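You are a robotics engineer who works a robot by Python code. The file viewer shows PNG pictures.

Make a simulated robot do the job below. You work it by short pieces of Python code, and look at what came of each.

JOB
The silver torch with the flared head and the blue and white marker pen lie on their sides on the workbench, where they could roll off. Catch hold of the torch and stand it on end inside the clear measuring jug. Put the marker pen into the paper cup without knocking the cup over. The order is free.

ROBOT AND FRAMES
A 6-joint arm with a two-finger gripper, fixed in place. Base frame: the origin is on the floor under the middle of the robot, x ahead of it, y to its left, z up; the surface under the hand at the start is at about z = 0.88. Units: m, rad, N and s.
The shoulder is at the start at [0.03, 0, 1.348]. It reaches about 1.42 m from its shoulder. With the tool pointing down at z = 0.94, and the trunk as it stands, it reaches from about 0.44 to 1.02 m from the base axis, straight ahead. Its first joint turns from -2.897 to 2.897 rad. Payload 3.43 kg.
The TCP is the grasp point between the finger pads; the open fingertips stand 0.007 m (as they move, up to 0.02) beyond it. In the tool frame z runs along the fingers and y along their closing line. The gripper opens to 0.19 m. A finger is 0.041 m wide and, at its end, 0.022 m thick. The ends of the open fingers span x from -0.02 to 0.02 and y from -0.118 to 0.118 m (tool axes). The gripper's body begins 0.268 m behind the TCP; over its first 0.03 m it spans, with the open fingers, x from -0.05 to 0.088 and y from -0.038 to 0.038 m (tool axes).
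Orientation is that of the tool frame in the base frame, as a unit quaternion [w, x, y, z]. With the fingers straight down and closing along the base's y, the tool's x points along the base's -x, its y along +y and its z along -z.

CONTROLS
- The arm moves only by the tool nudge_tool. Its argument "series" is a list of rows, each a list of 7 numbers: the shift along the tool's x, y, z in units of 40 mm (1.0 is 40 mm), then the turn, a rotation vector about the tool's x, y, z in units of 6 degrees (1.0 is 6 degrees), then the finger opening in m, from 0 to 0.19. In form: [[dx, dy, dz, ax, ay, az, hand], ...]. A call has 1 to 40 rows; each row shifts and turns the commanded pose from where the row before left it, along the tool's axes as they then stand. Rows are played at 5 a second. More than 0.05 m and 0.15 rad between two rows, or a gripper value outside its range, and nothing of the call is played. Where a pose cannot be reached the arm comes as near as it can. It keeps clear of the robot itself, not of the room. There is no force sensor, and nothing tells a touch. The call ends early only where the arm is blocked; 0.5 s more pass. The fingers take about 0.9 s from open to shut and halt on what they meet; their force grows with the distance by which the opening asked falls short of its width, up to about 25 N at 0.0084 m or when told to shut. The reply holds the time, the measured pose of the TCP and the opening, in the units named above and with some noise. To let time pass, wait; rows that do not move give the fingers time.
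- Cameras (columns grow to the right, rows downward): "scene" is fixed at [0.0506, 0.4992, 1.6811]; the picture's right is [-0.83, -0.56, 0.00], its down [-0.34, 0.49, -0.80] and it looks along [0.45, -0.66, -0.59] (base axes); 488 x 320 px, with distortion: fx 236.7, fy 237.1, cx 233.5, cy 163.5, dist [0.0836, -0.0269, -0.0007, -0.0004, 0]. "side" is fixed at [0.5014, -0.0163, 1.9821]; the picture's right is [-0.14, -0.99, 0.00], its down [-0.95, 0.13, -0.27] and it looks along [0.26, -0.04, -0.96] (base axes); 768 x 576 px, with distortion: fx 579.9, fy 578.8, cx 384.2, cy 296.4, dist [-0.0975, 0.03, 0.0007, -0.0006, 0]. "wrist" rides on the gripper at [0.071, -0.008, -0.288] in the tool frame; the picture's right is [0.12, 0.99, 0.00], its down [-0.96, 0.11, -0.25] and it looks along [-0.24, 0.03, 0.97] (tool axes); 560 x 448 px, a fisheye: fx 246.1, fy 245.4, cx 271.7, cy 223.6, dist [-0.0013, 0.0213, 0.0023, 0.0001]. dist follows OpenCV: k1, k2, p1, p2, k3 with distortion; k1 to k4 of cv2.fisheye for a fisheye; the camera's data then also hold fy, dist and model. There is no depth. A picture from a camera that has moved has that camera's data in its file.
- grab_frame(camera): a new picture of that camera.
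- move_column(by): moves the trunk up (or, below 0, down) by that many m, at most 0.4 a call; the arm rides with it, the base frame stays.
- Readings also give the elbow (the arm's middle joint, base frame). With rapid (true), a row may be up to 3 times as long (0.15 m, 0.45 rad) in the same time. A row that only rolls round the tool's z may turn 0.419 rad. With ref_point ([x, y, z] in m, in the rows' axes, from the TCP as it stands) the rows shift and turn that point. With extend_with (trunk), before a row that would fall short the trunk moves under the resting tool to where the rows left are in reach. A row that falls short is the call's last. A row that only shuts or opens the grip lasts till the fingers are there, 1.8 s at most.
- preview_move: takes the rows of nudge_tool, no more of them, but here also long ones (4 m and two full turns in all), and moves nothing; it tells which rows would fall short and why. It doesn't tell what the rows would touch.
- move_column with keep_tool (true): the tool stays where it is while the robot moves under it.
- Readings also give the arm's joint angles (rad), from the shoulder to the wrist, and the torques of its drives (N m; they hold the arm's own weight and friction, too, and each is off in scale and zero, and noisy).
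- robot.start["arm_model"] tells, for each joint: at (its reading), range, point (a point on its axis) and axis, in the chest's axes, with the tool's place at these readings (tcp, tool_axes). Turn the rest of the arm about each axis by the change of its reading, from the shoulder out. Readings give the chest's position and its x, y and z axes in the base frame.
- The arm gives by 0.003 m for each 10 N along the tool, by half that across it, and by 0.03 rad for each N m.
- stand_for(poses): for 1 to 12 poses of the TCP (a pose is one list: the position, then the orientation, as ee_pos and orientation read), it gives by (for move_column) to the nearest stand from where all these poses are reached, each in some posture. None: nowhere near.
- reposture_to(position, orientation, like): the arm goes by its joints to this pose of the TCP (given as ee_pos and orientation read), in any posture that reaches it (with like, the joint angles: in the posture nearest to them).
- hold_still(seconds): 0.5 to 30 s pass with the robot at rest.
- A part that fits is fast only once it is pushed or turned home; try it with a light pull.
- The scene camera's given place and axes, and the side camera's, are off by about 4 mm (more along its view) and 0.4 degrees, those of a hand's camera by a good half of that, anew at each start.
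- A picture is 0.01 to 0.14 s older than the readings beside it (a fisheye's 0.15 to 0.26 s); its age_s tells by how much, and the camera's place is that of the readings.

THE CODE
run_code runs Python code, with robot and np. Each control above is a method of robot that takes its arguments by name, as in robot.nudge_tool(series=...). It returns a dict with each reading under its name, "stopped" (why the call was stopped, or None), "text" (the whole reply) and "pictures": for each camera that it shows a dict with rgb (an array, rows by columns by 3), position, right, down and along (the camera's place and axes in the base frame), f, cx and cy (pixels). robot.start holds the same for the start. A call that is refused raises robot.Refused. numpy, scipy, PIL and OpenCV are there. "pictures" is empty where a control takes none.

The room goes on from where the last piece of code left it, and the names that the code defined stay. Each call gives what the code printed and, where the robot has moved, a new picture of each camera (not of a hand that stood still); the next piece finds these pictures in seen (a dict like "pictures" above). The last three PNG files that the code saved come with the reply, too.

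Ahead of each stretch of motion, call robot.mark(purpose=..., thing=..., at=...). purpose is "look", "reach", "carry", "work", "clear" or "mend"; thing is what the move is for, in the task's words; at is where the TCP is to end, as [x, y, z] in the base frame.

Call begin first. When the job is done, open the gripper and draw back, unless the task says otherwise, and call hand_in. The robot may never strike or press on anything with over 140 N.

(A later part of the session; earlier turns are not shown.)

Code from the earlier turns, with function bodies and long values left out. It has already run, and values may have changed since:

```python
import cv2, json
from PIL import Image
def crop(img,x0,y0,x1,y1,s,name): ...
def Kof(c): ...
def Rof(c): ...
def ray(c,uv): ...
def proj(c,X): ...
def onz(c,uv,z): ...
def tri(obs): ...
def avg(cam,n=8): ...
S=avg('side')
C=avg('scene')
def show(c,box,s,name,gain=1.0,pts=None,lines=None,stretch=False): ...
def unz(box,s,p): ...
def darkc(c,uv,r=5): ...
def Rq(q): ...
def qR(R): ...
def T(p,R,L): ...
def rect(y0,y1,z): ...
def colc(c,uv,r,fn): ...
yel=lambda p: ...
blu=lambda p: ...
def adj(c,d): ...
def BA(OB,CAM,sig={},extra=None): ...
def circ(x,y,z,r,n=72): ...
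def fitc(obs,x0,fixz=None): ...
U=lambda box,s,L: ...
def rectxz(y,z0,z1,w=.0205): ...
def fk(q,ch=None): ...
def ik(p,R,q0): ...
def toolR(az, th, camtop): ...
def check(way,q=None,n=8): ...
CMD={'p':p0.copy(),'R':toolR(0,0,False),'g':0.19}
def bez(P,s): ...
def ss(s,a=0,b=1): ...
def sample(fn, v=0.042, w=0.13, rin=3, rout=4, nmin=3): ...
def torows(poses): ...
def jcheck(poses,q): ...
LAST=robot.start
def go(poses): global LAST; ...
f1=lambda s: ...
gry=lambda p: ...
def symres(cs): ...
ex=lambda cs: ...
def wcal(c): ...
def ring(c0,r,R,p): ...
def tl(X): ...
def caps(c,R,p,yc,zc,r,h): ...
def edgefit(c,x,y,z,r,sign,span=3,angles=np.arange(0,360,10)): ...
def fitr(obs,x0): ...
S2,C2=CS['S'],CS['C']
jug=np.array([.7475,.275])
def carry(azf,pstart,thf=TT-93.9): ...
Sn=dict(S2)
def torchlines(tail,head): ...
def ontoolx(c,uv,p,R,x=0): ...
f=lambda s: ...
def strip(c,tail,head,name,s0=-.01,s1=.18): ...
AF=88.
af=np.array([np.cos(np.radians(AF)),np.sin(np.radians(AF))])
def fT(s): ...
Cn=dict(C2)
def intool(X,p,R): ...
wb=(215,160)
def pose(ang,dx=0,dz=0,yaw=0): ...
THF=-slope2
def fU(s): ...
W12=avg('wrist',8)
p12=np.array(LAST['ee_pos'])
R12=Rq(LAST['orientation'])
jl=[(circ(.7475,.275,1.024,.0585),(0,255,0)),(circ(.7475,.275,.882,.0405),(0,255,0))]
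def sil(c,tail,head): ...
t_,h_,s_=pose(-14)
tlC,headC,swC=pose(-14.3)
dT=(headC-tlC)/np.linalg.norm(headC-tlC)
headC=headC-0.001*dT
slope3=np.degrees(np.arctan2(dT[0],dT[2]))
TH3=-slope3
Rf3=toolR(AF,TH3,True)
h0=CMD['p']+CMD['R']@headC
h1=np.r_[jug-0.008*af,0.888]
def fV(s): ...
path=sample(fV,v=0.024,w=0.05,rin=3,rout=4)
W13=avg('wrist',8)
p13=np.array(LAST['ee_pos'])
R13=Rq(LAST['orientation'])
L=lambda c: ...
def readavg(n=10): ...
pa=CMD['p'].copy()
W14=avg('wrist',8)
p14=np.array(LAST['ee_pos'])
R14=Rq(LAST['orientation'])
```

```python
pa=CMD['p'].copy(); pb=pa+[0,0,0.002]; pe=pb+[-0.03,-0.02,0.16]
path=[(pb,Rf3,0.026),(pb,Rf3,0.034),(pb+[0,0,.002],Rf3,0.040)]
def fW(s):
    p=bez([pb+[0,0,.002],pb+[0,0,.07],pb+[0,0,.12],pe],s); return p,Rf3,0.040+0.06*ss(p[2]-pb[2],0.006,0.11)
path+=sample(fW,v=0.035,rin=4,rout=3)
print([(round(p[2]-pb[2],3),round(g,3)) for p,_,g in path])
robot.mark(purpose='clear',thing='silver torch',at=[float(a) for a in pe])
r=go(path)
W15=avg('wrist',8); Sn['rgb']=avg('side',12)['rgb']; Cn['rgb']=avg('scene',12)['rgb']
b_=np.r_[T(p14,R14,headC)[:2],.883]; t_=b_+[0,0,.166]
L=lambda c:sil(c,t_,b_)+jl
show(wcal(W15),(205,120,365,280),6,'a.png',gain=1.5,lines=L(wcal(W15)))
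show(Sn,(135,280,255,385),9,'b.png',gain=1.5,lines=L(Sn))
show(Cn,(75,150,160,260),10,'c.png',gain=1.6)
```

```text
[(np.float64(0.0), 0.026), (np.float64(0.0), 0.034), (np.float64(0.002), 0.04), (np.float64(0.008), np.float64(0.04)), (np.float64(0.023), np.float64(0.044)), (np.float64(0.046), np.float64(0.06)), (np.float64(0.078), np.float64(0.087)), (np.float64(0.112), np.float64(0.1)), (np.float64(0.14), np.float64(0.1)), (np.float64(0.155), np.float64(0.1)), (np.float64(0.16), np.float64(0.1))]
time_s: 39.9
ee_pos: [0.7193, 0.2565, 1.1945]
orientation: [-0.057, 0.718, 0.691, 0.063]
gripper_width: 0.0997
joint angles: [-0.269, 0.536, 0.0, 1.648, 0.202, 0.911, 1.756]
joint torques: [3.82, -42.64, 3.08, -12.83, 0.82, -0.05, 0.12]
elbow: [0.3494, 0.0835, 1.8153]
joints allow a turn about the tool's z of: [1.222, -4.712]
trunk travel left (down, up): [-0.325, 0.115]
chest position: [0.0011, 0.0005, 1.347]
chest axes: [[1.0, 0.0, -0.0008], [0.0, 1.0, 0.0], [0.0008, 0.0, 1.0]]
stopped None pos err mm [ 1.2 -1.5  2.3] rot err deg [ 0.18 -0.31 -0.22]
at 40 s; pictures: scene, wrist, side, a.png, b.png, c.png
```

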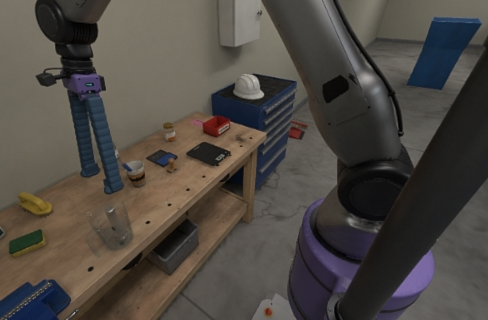

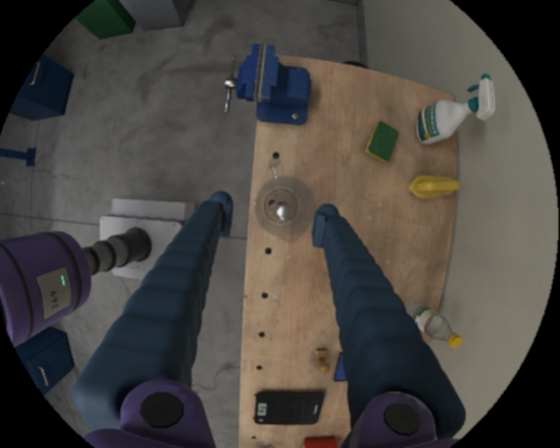

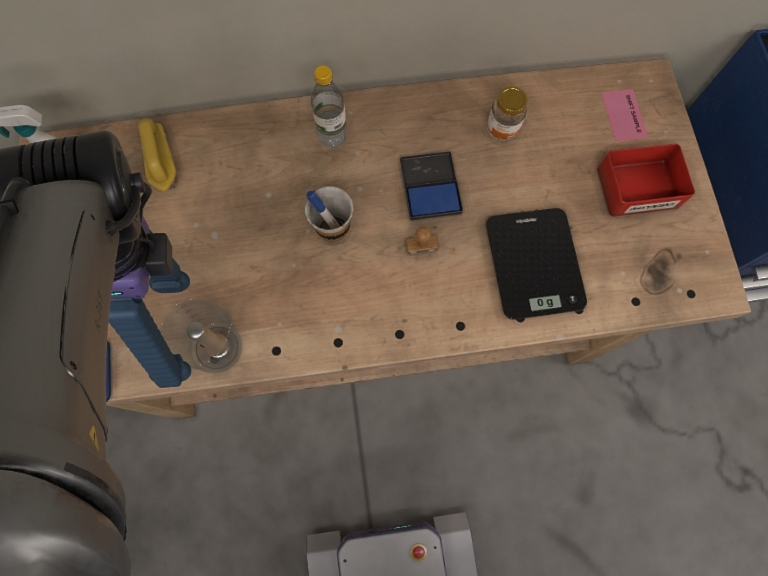

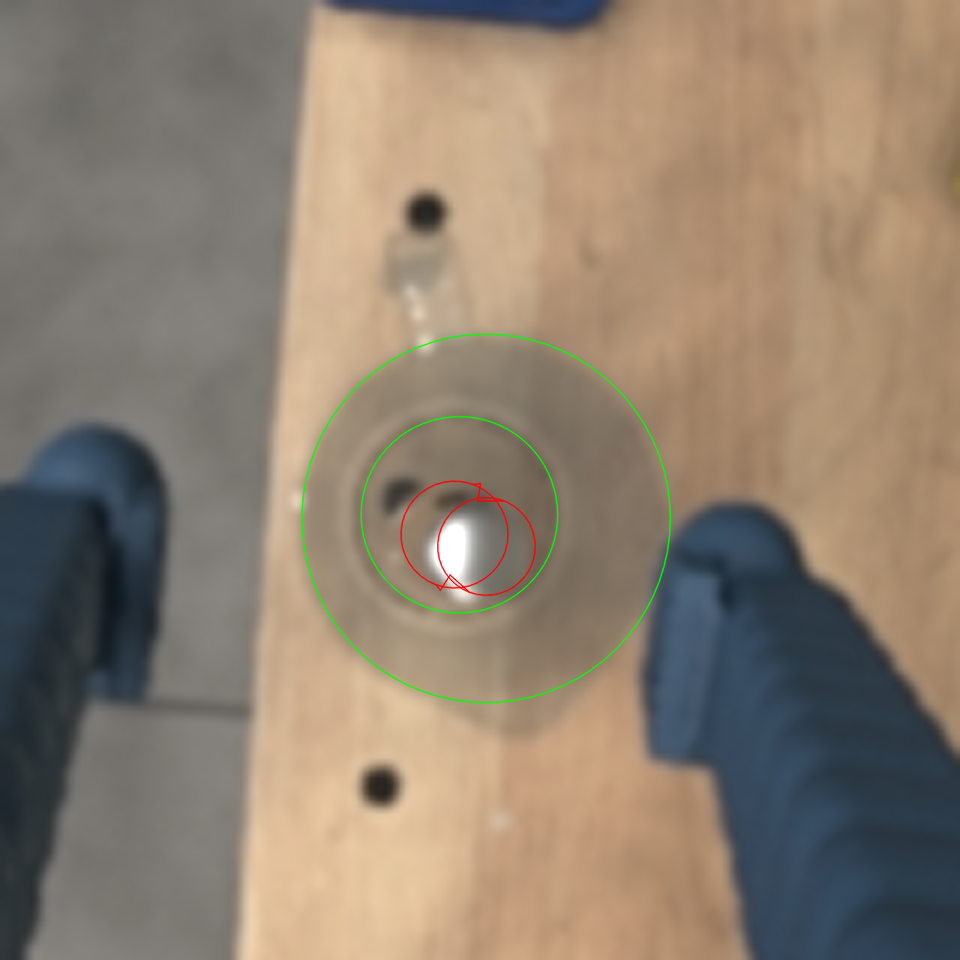

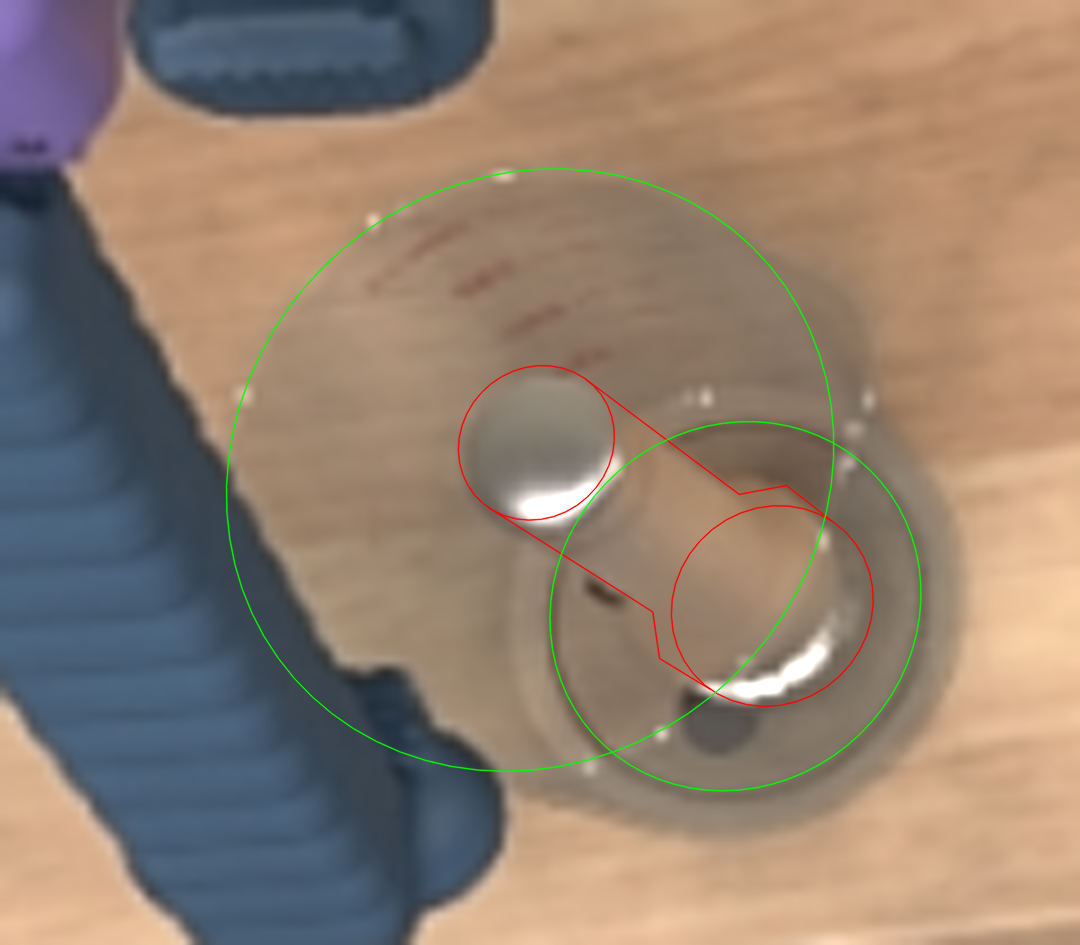

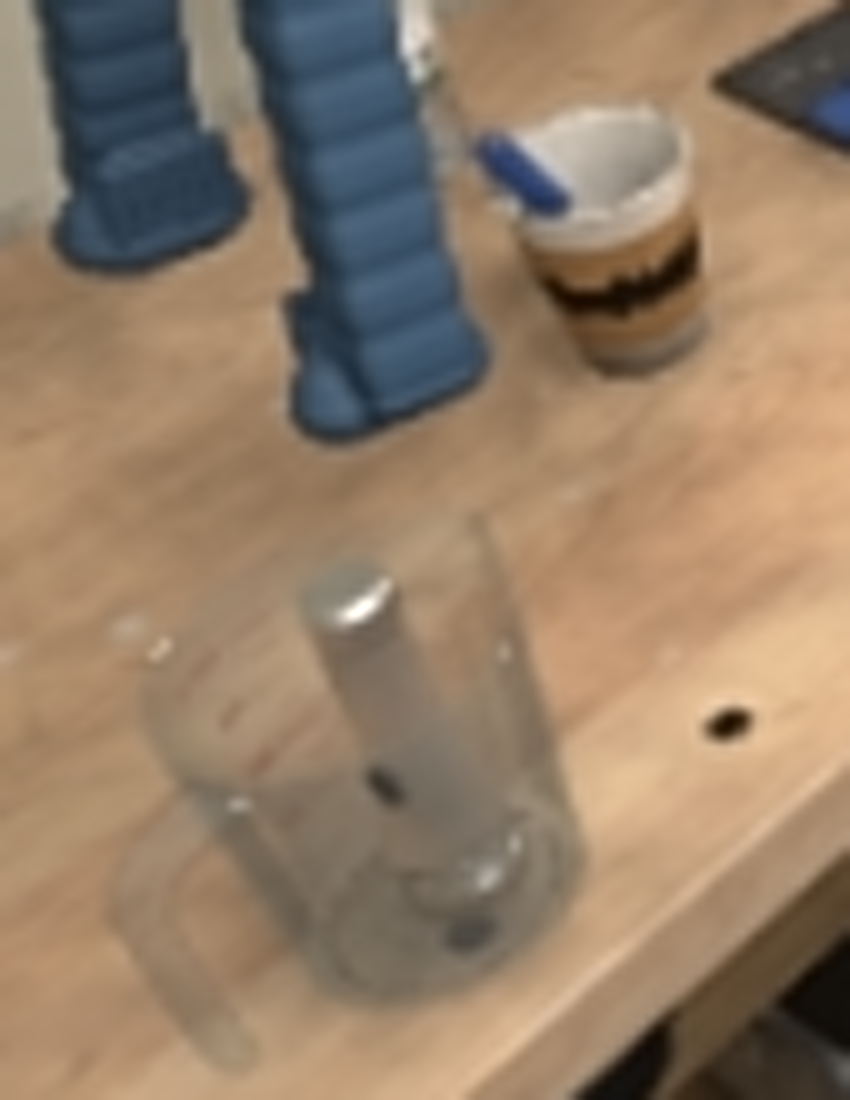

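```python
a=avg('side',8)['rgb']; d=np.abs(a*S['rgb'].mean()/a.mean()-S['rgb']).max(2)
d=np.abs(a-S['rgb']).max(2)
Image.fromarray(np.clip(d*4,0,255).astype(np.uint8)).save('a.png')
b=avg('scene',8)['rgb']; Image.fromarray(cv2.resize(np.clip(np.abs(b-C['rgb']).max(2)*4,0,255).astype(np.uint8)[100:320,0:290],None,fx=3,fy=3)).save('b.png')
X,e=tri([(S2,unz((135,280),9,(541,449))),(C2,unz((75,150),10,(350,596))),(wcal(W15),unz((205,120),6,(476,550)))]); print('torch top',X.round(4),'foot',b_.round(4),e)
```

```text
torch top [0.7438 0.2655 1.0428] foot [0.746  0.2667 0.883 ] [array([0.8, 0.8]), array([-0.4, -0.1]), array([ 0.31, -0.15])]
at 40 s; pictures: a.png, b.png
```

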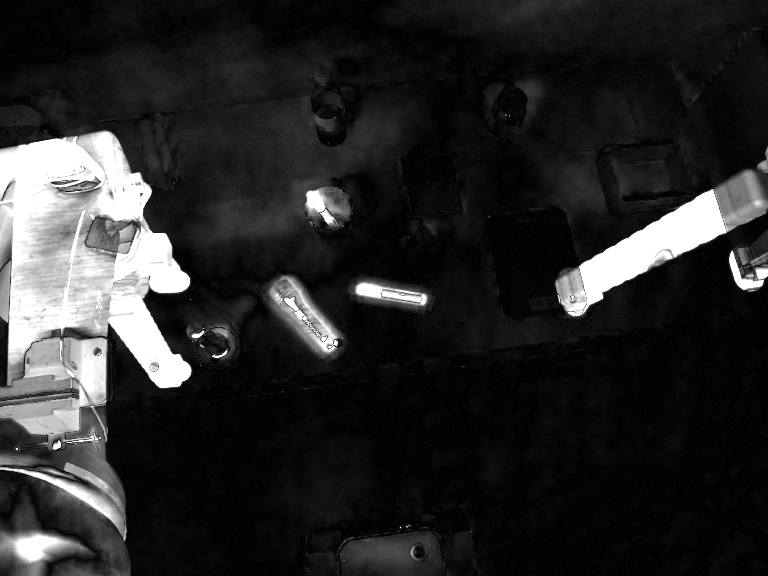

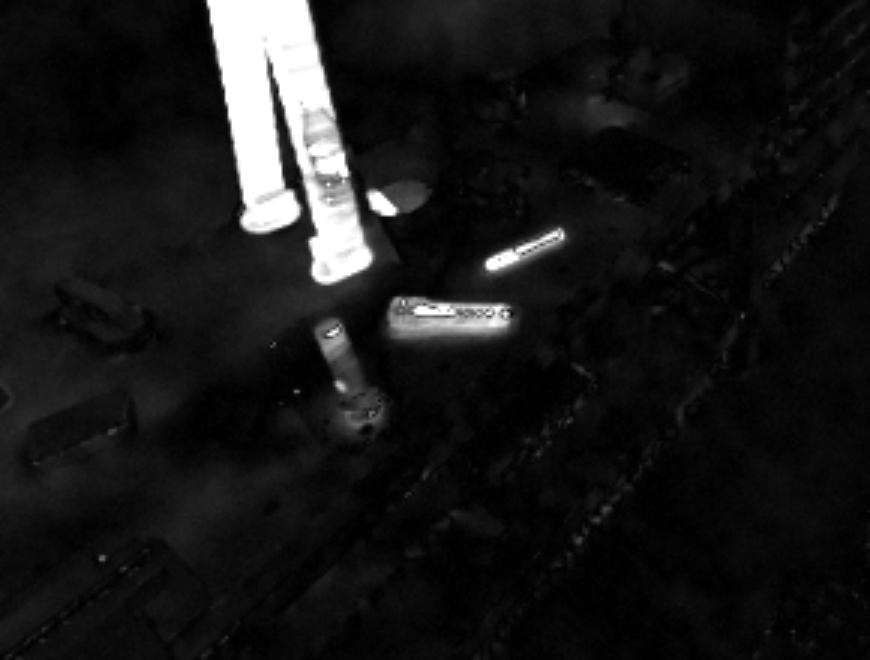

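Request:
hand_in()

```text
Handed in.
```

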